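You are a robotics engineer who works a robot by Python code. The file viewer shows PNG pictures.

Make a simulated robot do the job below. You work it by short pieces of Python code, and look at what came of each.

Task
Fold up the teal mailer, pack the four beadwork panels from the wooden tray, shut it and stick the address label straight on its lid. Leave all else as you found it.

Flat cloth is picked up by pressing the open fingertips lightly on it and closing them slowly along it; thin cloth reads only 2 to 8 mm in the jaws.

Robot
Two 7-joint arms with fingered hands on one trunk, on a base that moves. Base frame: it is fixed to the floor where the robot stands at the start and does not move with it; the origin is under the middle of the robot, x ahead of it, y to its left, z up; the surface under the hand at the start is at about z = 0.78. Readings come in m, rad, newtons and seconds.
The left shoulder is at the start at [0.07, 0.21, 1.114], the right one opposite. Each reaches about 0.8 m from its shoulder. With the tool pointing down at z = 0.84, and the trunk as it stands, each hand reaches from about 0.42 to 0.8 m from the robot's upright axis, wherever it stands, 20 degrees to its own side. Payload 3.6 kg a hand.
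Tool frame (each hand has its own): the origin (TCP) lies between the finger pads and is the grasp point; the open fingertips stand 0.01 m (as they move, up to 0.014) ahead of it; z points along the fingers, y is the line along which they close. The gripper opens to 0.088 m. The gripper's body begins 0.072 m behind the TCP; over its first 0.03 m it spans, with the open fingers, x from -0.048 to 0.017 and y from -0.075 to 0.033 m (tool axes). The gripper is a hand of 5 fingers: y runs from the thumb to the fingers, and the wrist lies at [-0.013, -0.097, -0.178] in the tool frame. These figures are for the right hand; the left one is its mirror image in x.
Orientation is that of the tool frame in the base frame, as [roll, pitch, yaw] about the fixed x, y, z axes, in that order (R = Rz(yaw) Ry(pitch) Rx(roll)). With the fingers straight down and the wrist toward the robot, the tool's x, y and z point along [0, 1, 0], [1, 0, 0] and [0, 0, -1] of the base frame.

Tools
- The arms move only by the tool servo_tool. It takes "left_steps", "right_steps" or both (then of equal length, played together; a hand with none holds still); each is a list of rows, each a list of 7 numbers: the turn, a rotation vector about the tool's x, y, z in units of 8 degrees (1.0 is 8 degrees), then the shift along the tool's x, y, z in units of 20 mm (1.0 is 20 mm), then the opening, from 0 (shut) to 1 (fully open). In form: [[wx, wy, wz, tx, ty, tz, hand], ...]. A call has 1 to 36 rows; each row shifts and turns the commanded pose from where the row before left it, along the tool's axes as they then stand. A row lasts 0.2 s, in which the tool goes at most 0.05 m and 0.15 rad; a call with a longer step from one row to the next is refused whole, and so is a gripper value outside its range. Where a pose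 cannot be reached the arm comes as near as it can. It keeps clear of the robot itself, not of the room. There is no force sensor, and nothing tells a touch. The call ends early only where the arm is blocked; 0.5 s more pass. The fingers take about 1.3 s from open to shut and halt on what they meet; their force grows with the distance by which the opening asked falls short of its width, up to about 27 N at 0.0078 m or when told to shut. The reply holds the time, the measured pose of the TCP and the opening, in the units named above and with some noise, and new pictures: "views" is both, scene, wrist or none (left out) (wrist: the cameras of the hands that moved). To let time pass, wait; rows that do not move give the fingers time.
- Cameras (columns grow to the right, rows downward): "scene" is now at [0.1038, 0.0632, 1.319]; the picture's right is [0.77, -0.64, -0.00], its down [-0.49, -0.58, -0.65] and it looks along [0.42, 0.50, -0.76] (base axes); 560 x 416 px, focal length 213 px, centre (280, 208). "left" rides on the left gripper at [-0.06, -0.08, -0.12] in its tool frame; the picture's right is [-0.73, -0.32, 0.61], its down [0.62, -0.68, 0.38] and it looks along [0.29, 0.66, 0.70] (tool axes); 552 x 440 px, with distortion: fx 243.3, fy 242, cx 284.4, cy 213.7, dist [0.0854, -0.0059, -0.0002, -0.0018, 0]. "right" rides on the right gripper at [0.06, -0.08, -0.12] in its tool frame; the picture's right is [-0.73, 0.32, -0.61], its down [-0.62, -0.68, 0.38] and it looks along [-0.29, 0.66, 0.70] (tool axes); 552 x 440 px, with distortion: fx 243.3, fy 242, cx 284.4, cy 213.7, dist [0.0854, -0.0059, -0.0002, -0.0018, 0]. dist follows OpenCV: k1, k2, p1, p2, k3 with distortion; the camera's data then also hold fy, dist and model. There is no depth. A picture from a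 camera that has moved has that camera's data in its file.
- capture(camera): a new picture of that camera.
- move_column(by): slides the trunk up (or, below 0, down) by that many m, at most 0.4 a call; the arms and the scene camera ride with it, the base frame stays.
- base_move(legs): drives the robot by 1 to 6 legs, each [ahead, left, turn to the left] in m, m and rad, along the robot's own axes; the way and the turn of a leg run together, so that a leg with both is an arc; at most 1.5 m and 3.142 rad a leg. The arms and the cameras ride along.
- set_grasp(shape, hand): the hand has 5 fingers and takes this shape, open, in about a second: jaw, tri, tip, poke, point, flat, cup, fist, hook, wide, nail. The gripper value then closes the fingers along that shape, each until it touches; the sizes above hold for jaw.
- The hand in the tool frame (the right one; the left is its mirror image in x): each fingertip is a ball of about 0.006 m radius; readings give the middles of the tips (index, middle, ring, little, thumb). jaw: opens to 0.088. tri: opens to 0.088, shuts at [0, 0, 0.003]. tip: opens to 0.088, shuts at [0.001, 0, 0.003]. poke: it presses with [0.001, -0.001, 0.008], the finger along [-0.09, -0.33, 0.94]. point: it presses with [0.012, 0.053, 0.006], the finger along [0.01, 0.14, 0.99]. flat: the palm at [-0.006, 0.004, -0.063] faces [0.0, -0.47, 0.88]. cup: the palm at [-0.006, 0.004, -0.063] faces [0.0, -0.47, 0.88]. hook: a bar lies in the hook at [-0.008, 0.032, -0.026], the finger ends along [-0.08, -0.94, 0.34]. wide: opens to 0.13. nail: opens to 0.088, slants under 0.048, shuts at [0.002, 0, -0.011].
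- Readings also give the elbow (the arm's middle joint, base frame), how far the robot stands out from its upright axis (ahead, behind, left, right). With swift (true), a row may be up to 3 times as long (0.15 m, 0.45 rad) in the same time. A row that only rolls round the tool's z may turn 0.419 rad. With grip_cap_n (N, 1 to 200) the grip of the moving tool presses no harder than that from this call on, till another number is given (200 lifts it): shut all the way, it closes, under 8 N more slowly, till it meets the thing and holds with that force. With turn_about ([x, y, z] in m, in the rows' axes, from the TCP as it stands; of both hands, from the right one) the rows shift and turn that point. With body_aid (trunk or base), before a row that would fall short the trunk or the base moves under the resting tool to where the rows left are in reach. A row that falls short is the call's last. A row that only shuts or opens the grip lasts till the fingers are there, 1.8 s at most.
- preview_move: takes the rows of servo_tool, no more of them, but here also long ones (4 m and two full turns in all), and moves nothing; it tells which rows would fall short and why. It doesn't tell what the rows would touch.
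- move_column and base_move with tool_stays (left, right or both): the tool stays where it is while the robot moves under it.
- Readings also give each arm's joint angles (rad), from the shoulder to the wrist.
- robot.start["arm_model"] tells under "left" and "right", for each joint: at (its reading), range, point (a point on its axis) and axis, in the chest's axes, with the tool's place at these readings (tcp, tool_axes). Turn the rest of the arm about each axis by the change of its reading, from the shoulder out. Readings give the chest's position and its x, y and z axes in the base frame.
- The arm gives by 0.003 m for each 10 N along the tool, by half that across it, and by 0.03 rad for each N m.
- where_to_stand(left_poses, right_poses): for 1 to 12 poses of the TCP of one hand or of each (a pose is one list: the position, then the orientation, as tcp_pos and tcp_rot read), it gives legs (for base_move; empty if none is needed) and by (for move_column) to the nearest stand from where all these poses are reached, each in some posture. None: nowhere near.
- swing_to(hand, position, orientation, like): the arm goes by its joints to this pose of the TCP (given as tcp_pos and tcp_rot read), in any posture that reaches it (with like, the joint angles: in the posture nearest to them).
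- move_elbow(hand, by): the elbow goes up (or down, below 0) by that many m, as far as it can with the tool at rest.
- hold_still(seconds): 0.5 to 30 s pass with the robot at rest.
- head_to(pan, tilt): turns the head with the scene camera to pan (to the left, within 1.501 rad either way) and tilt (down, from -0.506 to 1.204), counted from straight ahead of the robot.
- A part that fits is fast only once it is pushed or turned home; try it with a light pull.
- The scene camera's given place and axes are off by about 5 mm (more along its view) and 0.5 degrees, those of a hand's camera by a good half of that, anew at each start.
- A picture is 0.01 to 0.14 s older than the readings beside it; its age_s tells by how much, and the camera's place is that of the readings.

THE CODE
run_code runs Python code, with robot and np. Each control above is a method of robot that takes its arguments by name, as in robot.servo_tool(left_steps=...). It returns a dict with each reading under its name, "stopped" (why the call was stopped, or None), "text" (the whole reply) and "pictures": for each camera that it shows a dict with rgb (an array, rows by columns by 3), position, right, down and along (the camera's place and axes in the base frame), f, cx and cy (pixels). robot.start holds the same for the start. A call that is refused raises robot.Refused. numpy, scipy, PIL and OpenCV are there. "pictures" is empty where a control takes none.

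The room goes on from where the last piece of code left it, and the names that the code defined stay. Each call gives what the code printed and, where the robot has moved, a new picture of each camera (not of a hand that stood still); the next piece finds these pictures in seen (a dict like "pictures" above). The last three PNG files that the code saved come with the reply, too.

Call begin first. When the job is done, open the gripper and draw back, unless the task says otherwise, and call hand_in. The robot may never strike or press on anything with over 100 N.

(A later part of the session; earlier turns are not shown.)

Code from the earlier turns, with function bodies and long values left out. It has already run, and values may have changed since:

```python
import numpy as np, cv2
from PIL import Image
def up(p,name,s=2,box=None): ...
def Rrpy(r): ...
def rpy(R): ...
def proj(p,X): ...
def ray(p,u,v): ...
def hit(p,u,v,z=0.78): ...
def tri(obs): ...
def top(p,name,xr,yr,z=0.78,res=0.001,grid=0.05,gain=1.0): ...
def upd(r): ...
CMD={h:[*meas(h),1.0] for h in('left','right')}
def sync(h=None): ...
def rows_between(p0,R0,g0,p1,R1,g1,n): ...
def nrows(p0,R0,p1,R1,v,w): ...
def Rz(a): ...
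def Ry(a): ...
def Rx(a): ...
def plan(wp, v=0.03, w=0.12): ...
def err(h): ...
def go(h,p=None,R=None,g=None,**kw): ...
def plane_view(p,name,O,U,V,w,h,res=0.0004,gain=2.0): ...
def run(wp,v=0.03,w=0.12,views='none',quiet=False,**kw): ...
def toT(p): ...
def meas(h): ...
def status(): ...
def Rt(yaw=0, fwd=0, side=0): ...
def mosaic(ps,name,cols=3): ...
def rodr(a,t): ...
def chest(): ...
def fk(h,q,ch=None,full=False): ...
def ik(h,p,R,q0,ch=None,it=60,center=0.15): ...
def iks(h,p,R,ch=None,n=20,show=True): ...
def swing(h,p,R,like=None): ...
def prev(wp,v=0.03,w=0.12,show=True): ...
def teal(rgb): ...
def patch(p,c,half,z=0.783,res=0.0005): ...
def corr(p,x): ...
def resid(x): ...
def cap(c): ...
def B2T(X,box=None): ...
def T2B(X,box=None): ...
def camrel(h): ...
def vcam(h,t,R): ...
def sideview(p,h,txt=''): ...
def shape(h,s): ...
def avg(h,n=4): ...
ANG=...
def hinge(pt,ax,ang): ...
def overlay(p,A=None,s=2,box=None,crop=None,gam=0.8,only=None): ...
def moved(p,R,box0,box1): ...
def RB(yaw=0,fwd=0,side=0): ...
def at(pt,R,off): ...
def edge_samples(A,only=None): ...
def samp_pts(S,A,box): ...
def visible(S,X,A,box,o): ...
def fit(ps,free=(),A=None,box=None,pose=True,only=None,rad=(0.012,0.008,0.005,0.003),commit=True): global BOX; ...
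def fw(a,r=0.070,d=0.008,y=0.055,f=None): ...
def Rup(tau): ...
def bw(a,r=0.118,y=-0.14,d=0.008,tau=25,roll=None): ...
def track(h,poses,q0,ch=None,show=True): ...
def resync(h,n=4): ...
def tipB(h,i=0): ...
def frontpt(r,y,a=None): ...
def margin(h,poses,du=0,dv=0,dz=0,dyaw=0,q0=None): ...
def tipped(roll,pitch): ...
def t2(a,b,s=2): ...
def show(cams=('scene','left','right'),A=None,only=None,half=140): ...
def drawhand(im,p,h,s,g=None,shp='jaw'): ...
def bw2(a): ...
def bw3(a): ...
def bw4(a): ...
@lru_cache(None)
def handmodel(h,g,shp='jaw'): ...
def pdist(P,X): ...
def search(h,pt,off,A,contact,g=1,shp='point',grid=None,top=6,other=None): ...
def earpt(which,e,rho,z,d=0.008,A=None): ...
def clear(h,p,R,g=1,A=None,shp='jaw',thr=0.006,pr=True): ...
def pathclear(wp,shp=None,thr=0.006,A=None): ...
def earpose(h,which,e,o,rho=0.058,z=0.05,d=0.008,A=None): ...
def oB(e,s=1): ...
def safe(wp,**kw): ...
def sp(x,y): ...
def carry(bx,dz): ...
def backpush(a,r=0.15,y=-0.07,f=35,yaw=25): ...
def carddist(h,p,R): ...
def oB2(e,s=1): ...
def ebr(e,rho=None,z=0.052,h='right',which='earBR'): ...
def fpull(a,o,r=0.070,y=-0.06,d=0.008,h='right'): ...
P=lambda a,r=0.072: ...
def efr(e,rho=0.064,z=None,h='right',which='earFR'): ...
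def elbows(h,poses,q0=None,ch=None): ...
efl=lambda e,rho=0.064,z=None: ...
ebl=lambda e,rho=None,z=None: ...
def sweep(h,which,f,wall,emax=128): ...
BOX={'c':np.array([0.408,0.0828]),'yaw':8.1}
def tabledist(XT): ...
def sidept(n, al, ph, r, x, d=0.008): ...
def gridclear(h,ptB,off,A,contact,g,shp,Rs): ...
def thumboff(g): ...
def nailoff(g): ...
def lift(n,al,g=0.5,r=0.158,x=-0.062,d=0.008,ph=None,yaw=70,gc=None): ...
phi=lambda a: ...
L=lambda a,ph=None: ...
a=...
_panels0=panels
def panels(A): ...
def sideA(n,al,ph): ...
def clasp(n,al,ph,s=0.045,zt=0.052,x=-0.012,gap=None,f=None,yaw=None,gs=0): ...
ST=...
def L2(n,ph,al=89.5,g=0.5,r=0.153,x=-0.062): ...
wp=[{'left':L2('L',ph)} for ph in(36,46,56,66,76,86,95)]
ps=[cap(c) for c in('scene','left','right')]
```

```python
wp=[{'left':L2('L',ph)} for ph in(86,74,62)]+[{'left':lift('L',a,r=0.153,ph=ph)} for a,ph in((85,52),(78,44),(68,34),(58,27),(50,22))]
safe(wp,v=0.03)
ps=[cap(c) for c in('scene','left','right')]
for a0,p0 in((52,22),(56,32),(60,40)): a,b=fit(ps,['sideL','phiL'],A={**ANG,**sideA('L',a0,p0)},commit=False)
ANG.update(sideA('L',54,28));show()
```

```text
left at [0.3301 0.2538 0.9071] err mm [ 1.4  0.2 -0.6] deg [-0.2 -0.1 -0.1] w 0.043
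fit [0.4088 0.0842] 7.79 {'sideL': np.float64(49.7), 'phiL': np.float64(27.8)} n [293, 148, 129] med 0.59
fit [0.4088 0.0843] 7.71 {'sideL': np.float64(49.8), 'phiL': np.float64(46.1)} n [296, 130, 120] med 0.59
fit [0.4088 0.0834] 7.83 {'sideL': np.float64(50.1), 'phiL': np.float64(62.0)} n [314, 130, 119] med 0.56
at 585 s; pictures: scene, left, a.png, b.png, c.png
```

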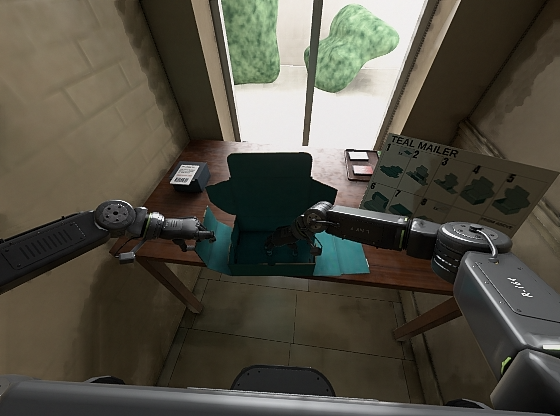

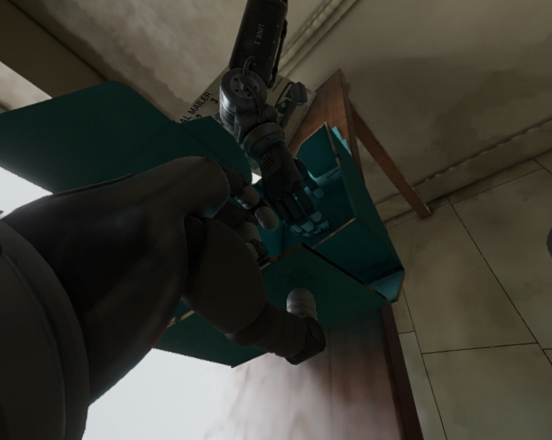

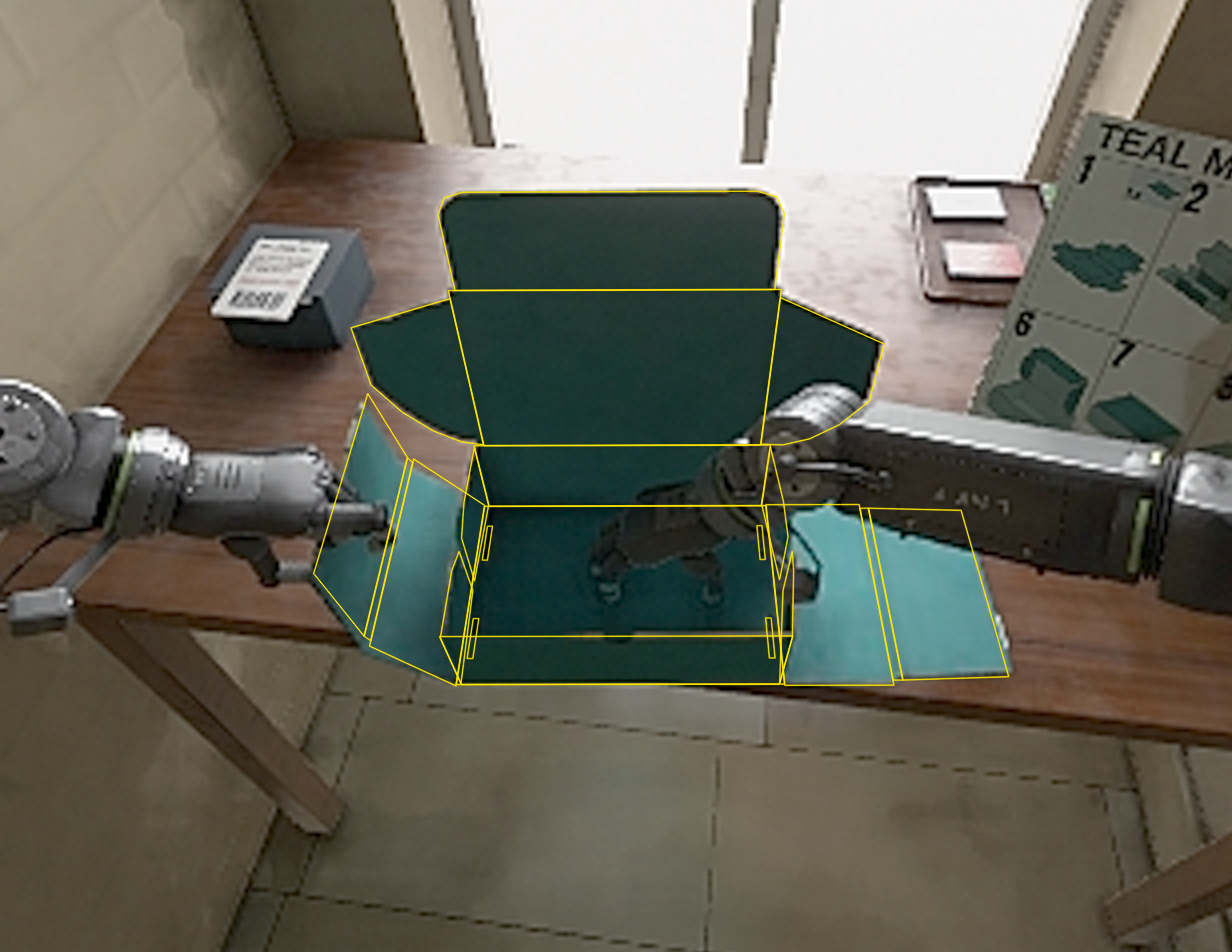

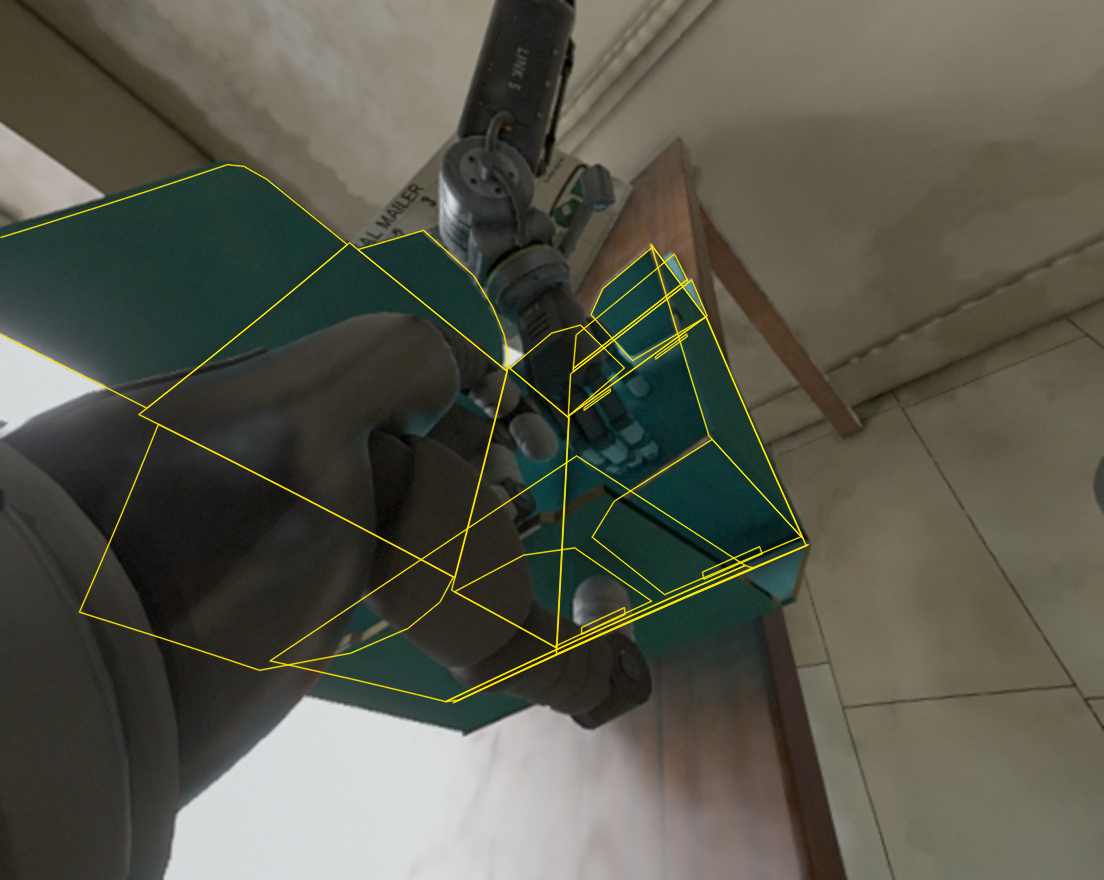

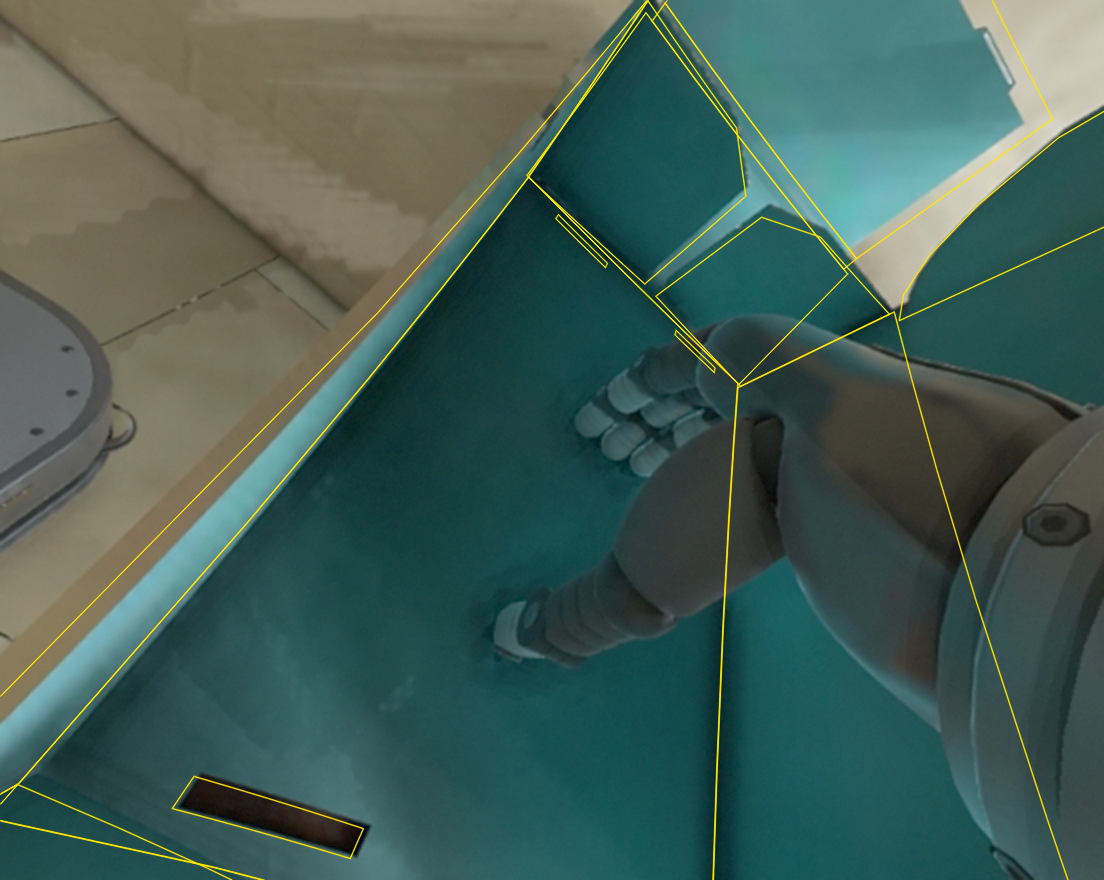

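```python
p,R,_=CMD['left']
safe([{'left':(p+Rz(BOX['yaw'])@np.array([0,0.015,0.0]),None,None)},{'left':(p+Rz(BOX['yaw'])@np.array([0,0.03,0.045]),None,None)},{'left':(B2T([-0.03,0.29,0.165]),RB(-70,40),1.0)}])
shape('left','jaw')
ANG.update(sideA('L',49,27))
ps=[cap(c) for c in('scene','left','right')]
fit(ps,['sideL','phiL','front','back','lid','earFL','earBL'],commit=True)
CL=lambda al,ph,f=None,**k: clasp('L',al,ph,s=k.pop('s',0.043),zt=k.pop('zt',0.04),f=f,**k)
ST=[(45,27,48),(50,28,48),(62,34,50),(75,42,52),(88,52,54),(90,60,55),(90,70,None),(90,80,None),(90,90,None),(90,110,None),(90,130,None),(90,150,None),(90,165,None),(90,180,None)]
for al,ph,f in ST:
    p,R,g,ff=CL(al,ph,f);print(al,ph,'fwd %.0f g %.2f'%(ff,g),np.round(T2B(p),3),end='');clear('left',p,R,g,{**sideA('L',al,ph),'earFL':90,'earBL':90},'jaw',0.006)
print(margin('left',[CL(*s_) for s_ in ST]));show(('scene','left'))
```

```text
left at [0.3398 0.3683 0.9453] err mm [-0.6  0.6  0.3] deg [-0.3  0.   0.2] w 0.0822
fit [0.4091 0.0829] 8.01 {'sideL': np.float64(52.3), 'phiL': np.float64(36.2), 'front': np.float64(88.4), 'back': np.float64(87.7), 'lid': np.float64(1.2), 'earFL': np.float64(87.3), 'earBL': np.float64(84.7)} n [312, 112, 130] med 0.48
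45 27 fwd 48 g 1.00 [-0.018  0.242  0.069]    {'index-inL': 0, 'middle-inL': 4}
50 28 fwd 48 g 1.00 [-0.017  0.232  0.077]    {'index-inL': 0, 'middle-inL': 3}
62 34 fwd 50 g 1.00 [-0.016  0.201  0.089]    {'index-inL': 0, 'middle-inL': 3}
75 42 fwd 52 g 0.97 [-0.014  0.164  0.094]    {'index-inL': 0, 'middle-inL': 2}
88 52 fwd 54 g 0.94 [-0.012  0.126  0.088]    {'middle-inL': 0, 'index-inL': 0, 'ring-inL': 5}
90 60 fwd 55 g 0.91 [-0.011  0.116  0.082]    {'middle-inL': 0, 'index-inL': 0, 'ring-inL': 4}
90 70 fwd 53 g 0.86 [-0.01   0.111  0.078]    {'middle-inL': 0, 'index-inL': 0, 'thumb-sideL': 3, 'ring-inL': 3}
90 80 fwd 50 g 0.81 [-0.009  0.107  0.075]    {'thumb-sideL': 0, 'middle-inL': 0, 'index-inL': 0, 'ring-inL': 2, 'thumb-earFL': 4}
90 90 fwd 44 g 0.76 [-0.009  0.106  0.071]    {'middle-inL': -1, 'thumb-sideL': 0, 'index-inL': 0, 'ring-inL': 1, 'thumb-earFL': 4}
90 110 fwd 34 g 0.65 [-0.007  0.105  0.063]    {'middle-inL': -1, 'thumb-sideL': 0, 'index-inL': 0, 'ring-inL': 1, 'thumb-earFL': 4}
90 130 fwd 24 g 0.52 [-0.007  0.107  0.056]    {'thumb-sideL': 0, 'middle-inL': 0, 'index-inL': 0, 'ring-inL': 1, 'thumb-earFL': 4}
90 150 fwd 14 g 0.37 [-0.007  0.111  0.049]    {'thumb-sideL': 0, 'middle-inL': 0, 'index-inL': 0, 'ring-inL': 1, 'thenar-sideL': 3, 'thenar-stripL': 3, 'thumb-earFL': 4, 'little-inL': 4}
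90 165 fwd 7 g 0.25 [-0.007  0.116  0.046]    {'thumb-sideL': 0, 'thenar-sideL': 0, 'thenar-stripL': 0, 'ring-inL': 0, 'middle-inL': 0, 'index-inL': 0, 'little-inL': 2, 'thumb-earFL': 4, 'thenar-inL': 4, 'thumb-stripL': 6}
90 180 fwd -1 g 0.13 [-0.007  0.121  0.044]    {'thenar-sideL': -4, 'thenar-stripL': -4, 'thumb-sideL': 0, 'ring-inL': 0, 'middle-inL': 0, 'index-inL': 0, 'little-inL': 1, 'thumb-stripL': 2, 'thenar-inL': 2, 'thumb-earFL': 4, 'index-earFL': 4, 'ring-earBL': 4, 'middle-earBL': 4, 'little-earBL': 4, 'middle-earFL': 6}
([0.18, 0.18, 0.2, 0.22, 0.21, 0.18, 0.19, 0.21, 0.25, 0.3, 0.38, 0.43, 0.45, 0.44], array([ 0.91,  0.88, -1.27,  1.64,  1.67, -0.97, -0.99]))
at 588 s; pictures: scene, left, a.png, b.png
```

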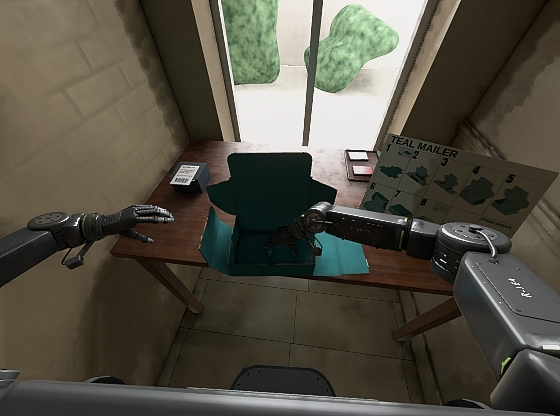

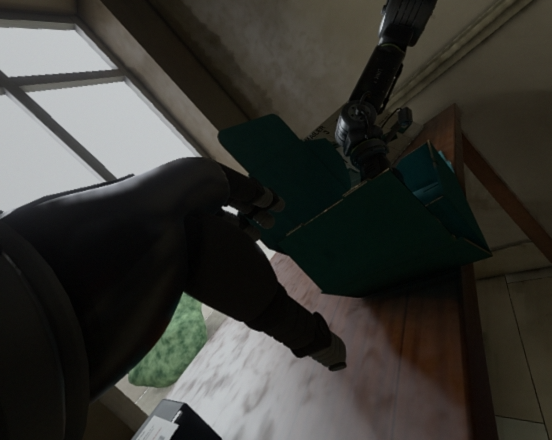

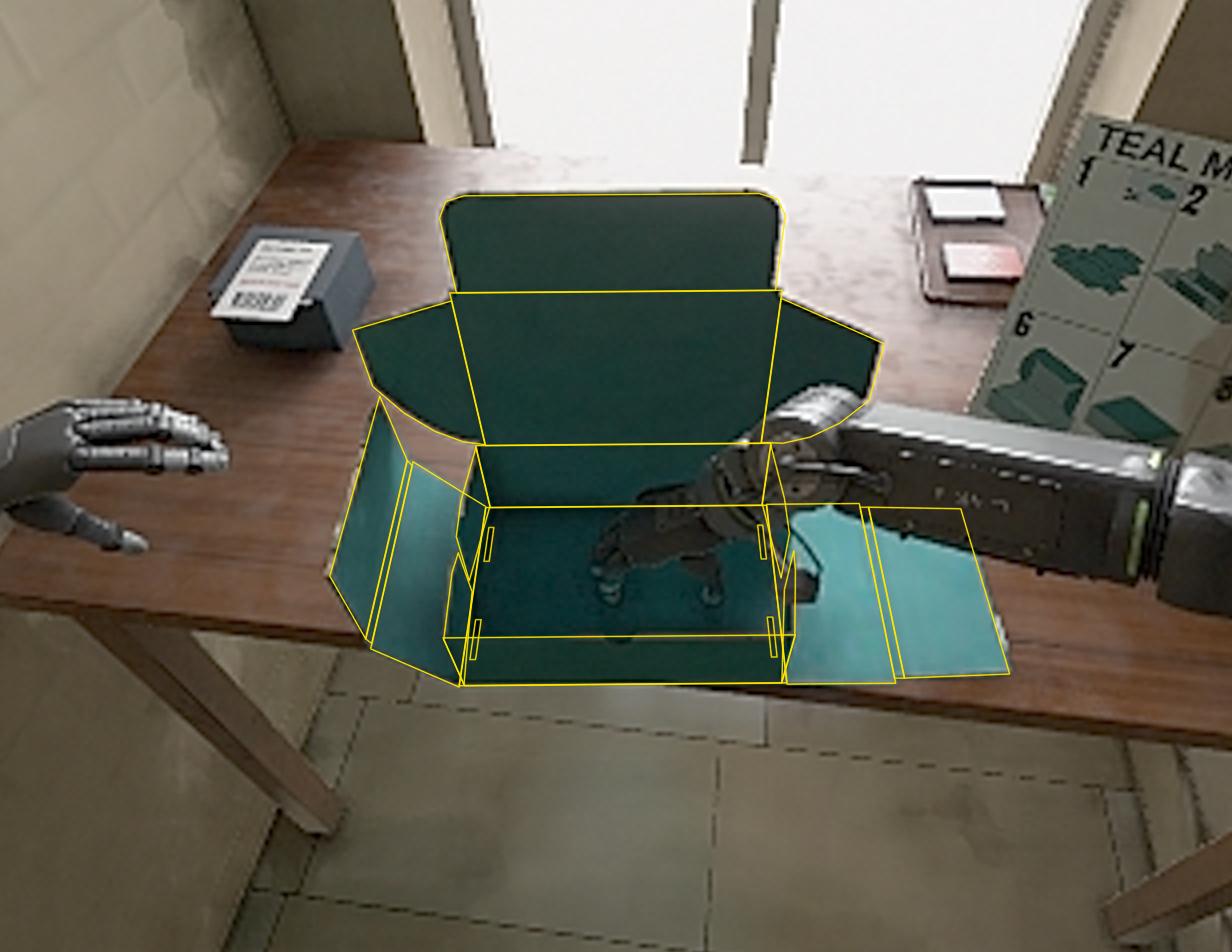

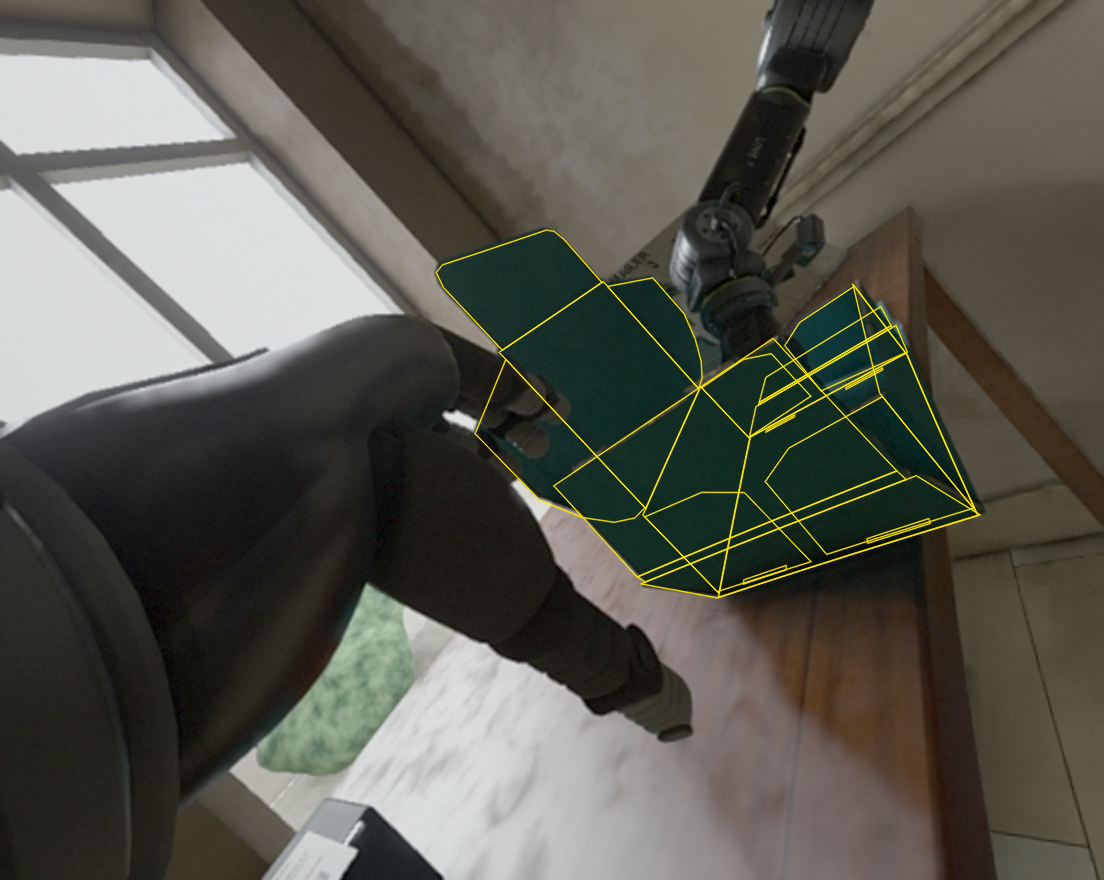

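```python
CL=lambda al,ph,f=None,**k: clasp('L',al,ph,s=k.pop('s',0.039),zt=k.pop('zt',0.044),f=f,**k)[:3]
p0=CL(44,34,46)
wp=[{'left':(p0[0]+Rz(BOX['yaw'])@np.array([0,0.012,0.03]),p0[1],1.0)},{'left':p0}]
pathclear(wp,thr=0.012)
ST=[(52,36,47),(62,41,49),(75,47,51),(86,54,52),(90,62,52),(90,72,None),(90,82,None),(90,92,None),(90,102,None),(90,112,None)]
wp2=[{'left':CL(*s_)} for s_ in ST]
if prev(wp+wp2):
    safe(wp);safe(wp2,v=0.018,w=0.1)
    ANG.update(sideA('L',90,110));ANG.update(earFL=90,earBL=90)
    ps=[cap(c) for c in('scene','left','right')]
    fit(ps,['sideL','phiL','front','back','lid'],commit=True);print(CMD['left'][2],tipB('left',4),tipB('left',0));show()
```

```text
left 9 {}
left at [0.3584 0.317  0.8478] err mm [ 0.  -0.1 -0.1] deg [-0.3 -0.  -0.2] w 0.0863
left at [0.3879 0.19   0.8467] err mm [0.6 2.1 1.5] deg [ 0.2 -0.3  0.2] w 0.0441
fit [0.4101 0.0832] 8.01 {'sideL': np.float64(92.2), 'phiL': np.float64(108.4), 'front': np.float64(89.3), 'back': np.float64(86.9), 'lid': np.float64(2.8)} n [246, 97, 143] med 0.55
0.5874013043130673 [-0.00806481  0.13136702  0.04905478] [-0.0126198   0.08319546  0.0802614 ]
at 593 s; pictures: scene, left, a.png, b.png, c.png
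```

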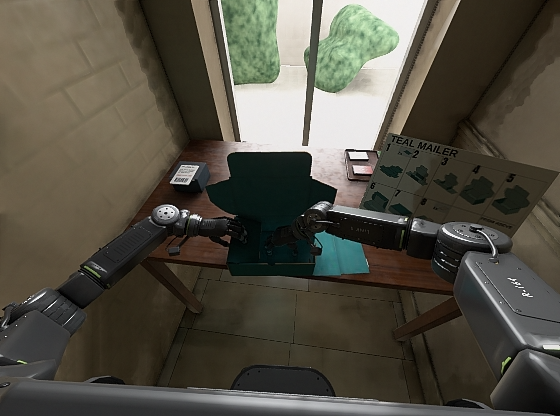

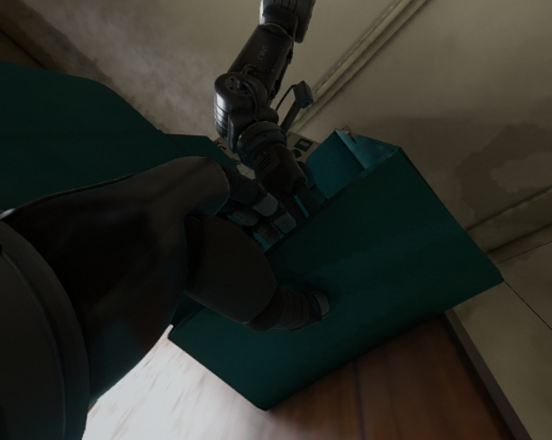

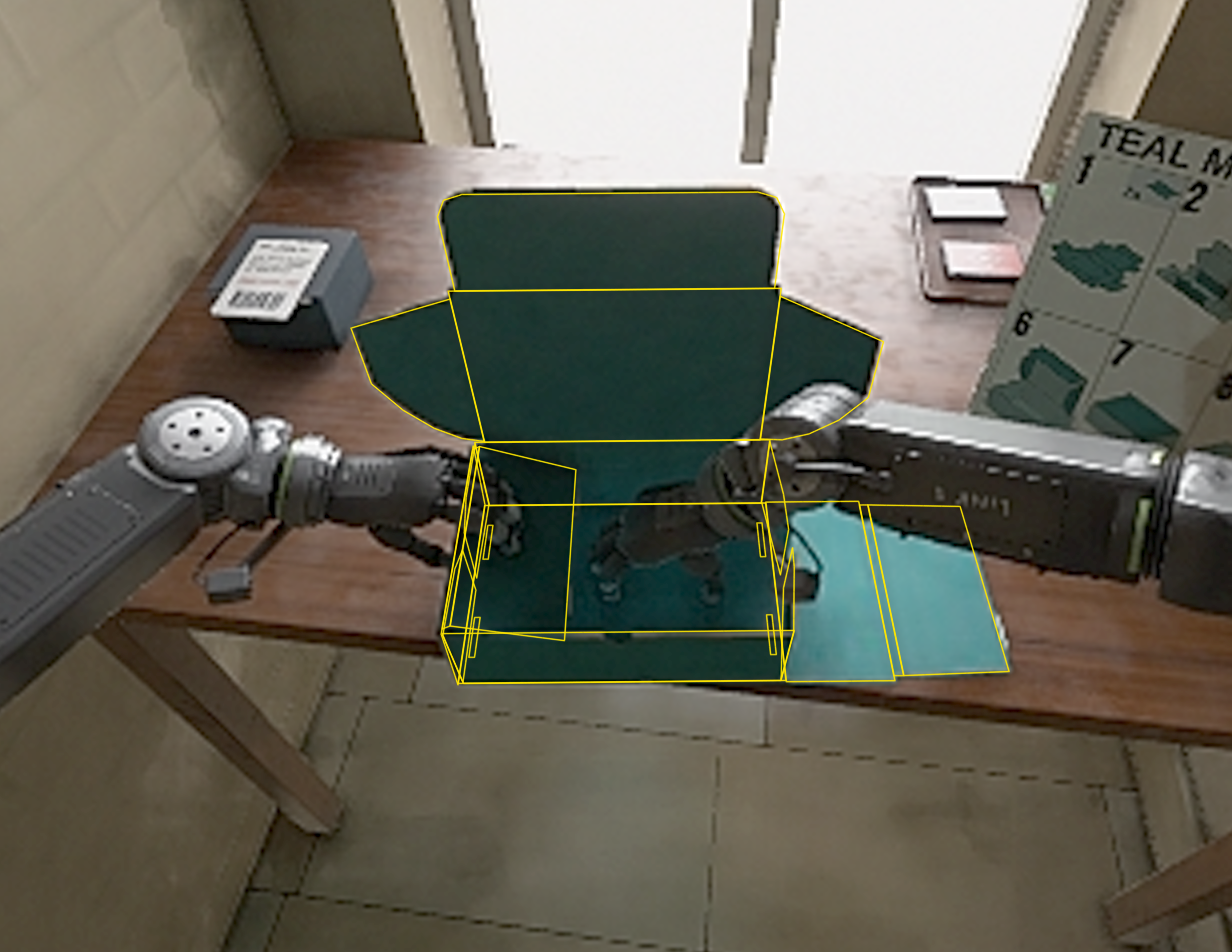

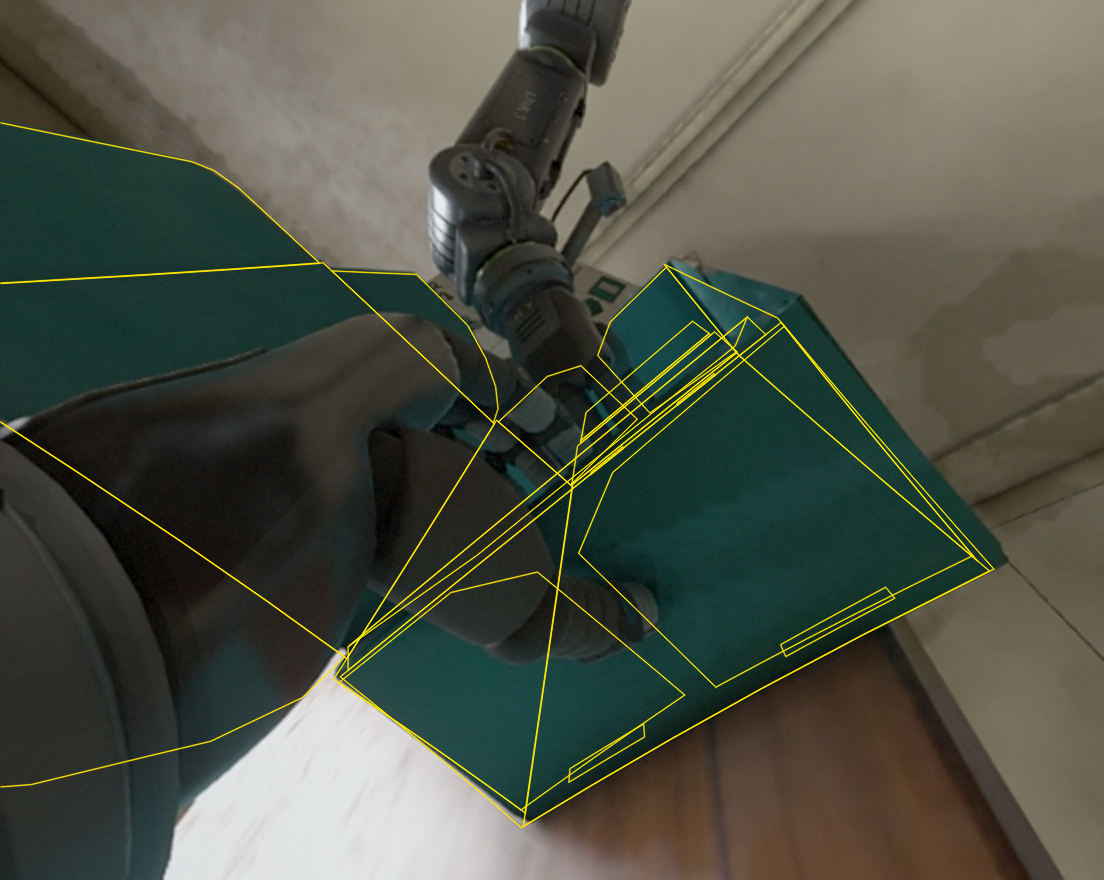

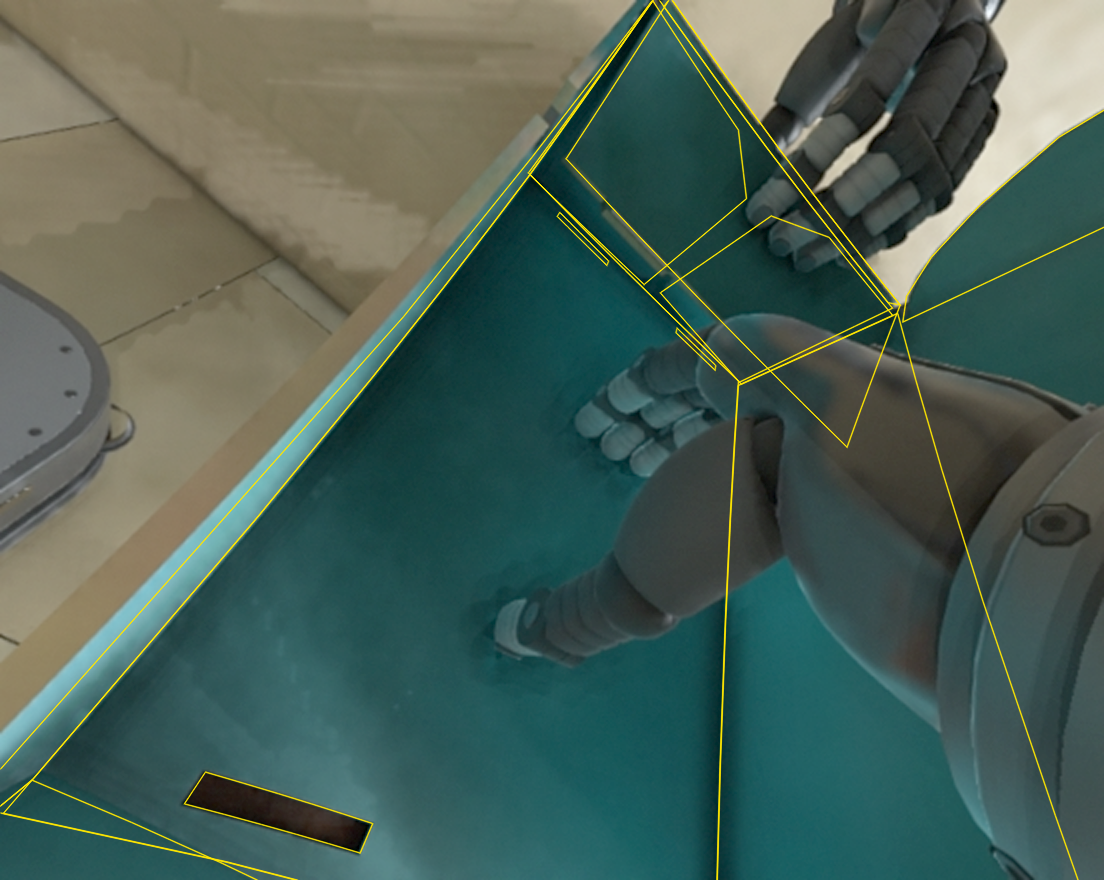

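```python
BOX={'c':np.array([0.4087,0.0833]),'yaw':7.9}
safe([{'left':CL(90,ph)} for ph in(120,130,140,150,158)],v=0.012,w=0.06)
ANG.update(sideA('L',90,156))
ps=[cap(c) for c in('scene','left','right')]
fit(ps,['sideL','phiL','front','back','lid'],commit=False);print(CMD['left'][2],tipB('left',4),tipB('left',0),err('right'));show()
up(ps[2],'a.png',4,(230,0,480,220))
```

```text
left at [0.387  0.1962 0.8327] err mm [1.  0.6 1.4] deg [-0.2 -0.1  0.3] w 0.0262
fit [0.4087 0.083 ] 8.02 {'sideL': np.float64(91.1), 'phiL': np.float64(155.5), 'front': np.float64(89.6), 'back': np.float64(86.6), 'lid': np.float64(2.1)} n [246, 117, 107] med 0.48
0.28985795307604945 [-0.00619498  0.12879801  0.04730484] [-0.01065509  0.09580398  0.05321428] (array([0.001329  , 0.00076372, 0.0068    ]), array([ 0.02650899, -0.00629685, -0.00129721]))
at 596 s; pictures: scene, left, b.png, c.png, a.png
```

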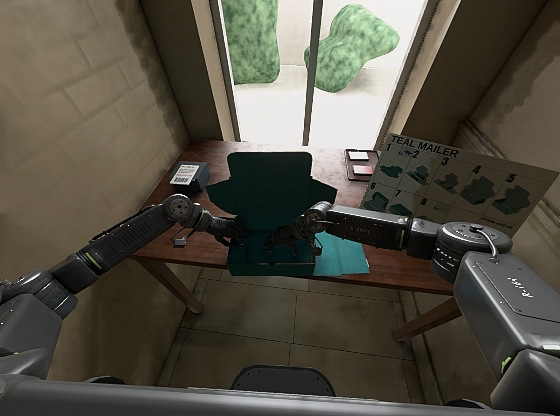

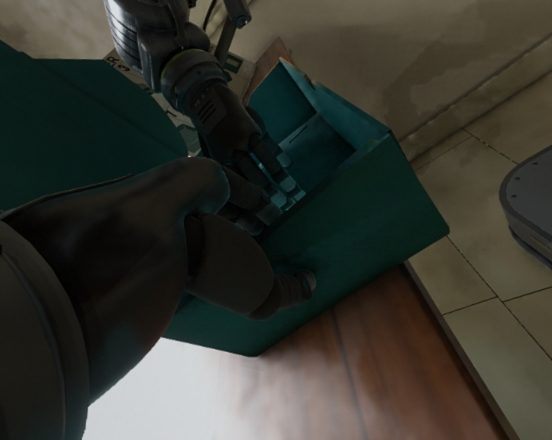

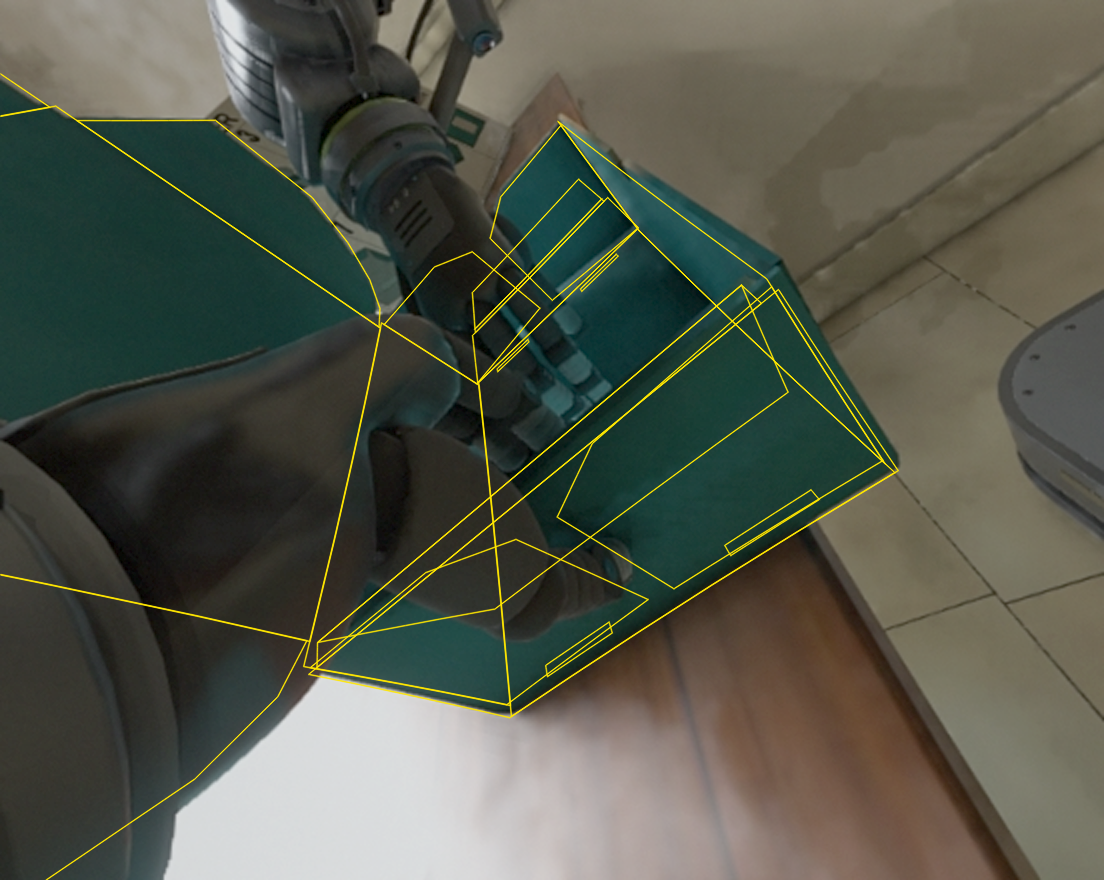

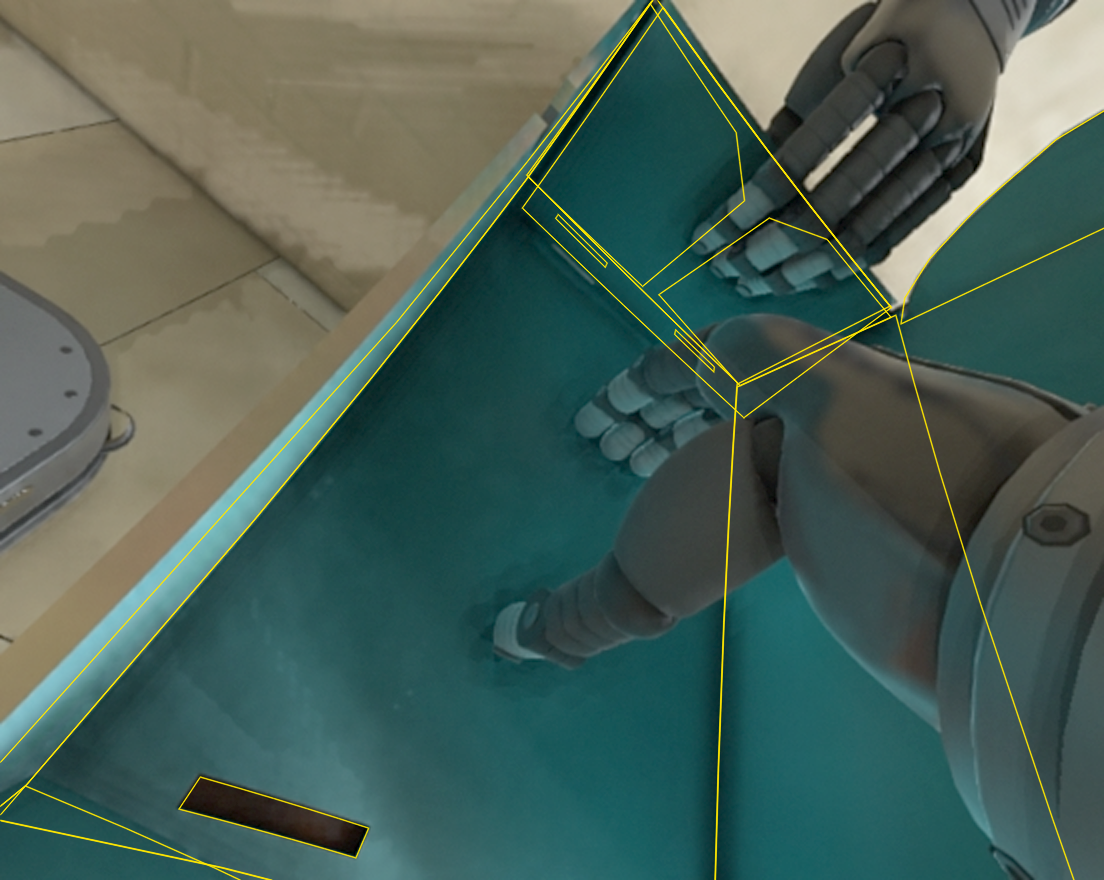

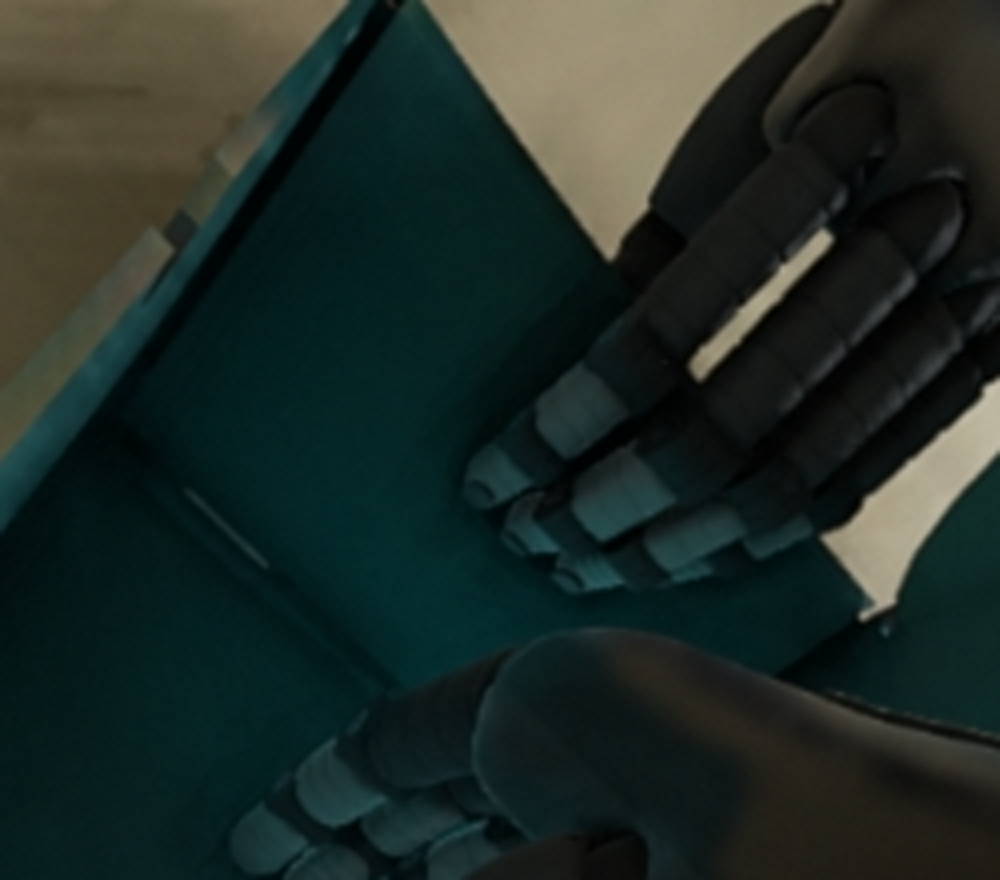

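```python
safe([{'left':CL(90,ph)} for ph in(165,172,180)],v=0.008,w=0.04)
ps=[cap(c) for c in('scene','left','right')]
print(CMD['left'][2],tipB('left',4),tipB('left',0),tipB('left',1),tipB('left',2))
up(ps[2],'a.png',4,(230,0,480,220))
go('left',g=0.0,n=4)
print(CMD['left'][2],tipB('left',4),tipB('left',0),tipB('left',1),tipB('left',2))
ANG.update(sideA('L',90,180))
ps=[cap(c) for c in('scene','left','right')]
up(ps[2],'b.png',4,(230,0,480,220))
Image.fromarray(overlay(ps[2],None,4,crop=(230,0,480,220),gam=0.6)).save('c.png')
```

```text
left at [0.3875 0.1988 0.8319] err mm [ 2.4 -3.3  4.2] deg [-0.7 -0.4 -0. ] w 0.0182
0.1250617515983489 [-0.00581401  0.12786734  0.05098677] [-0.01131729  0.10168082  0.04953421] [0.00337931 0.1010698  0.05020252] [0.01777041 0.10184855 0.05208131]
left at [0.3873 0.1995 0.8319] err mm [ 2.2 -2.7  4.2] deg [-0.7 -0.4 -0.1] w 0.0175
0.0 [-0.00590062  0.12849974  0.05098608] [-0.01055994  0.10321179  0.05074109] [0.00374804 0.10159468 0.04881325] [0.0176306  0.10243384 0.05210421]
at 599 s; pictures: scene, left, a.png, b.png, c.png
```

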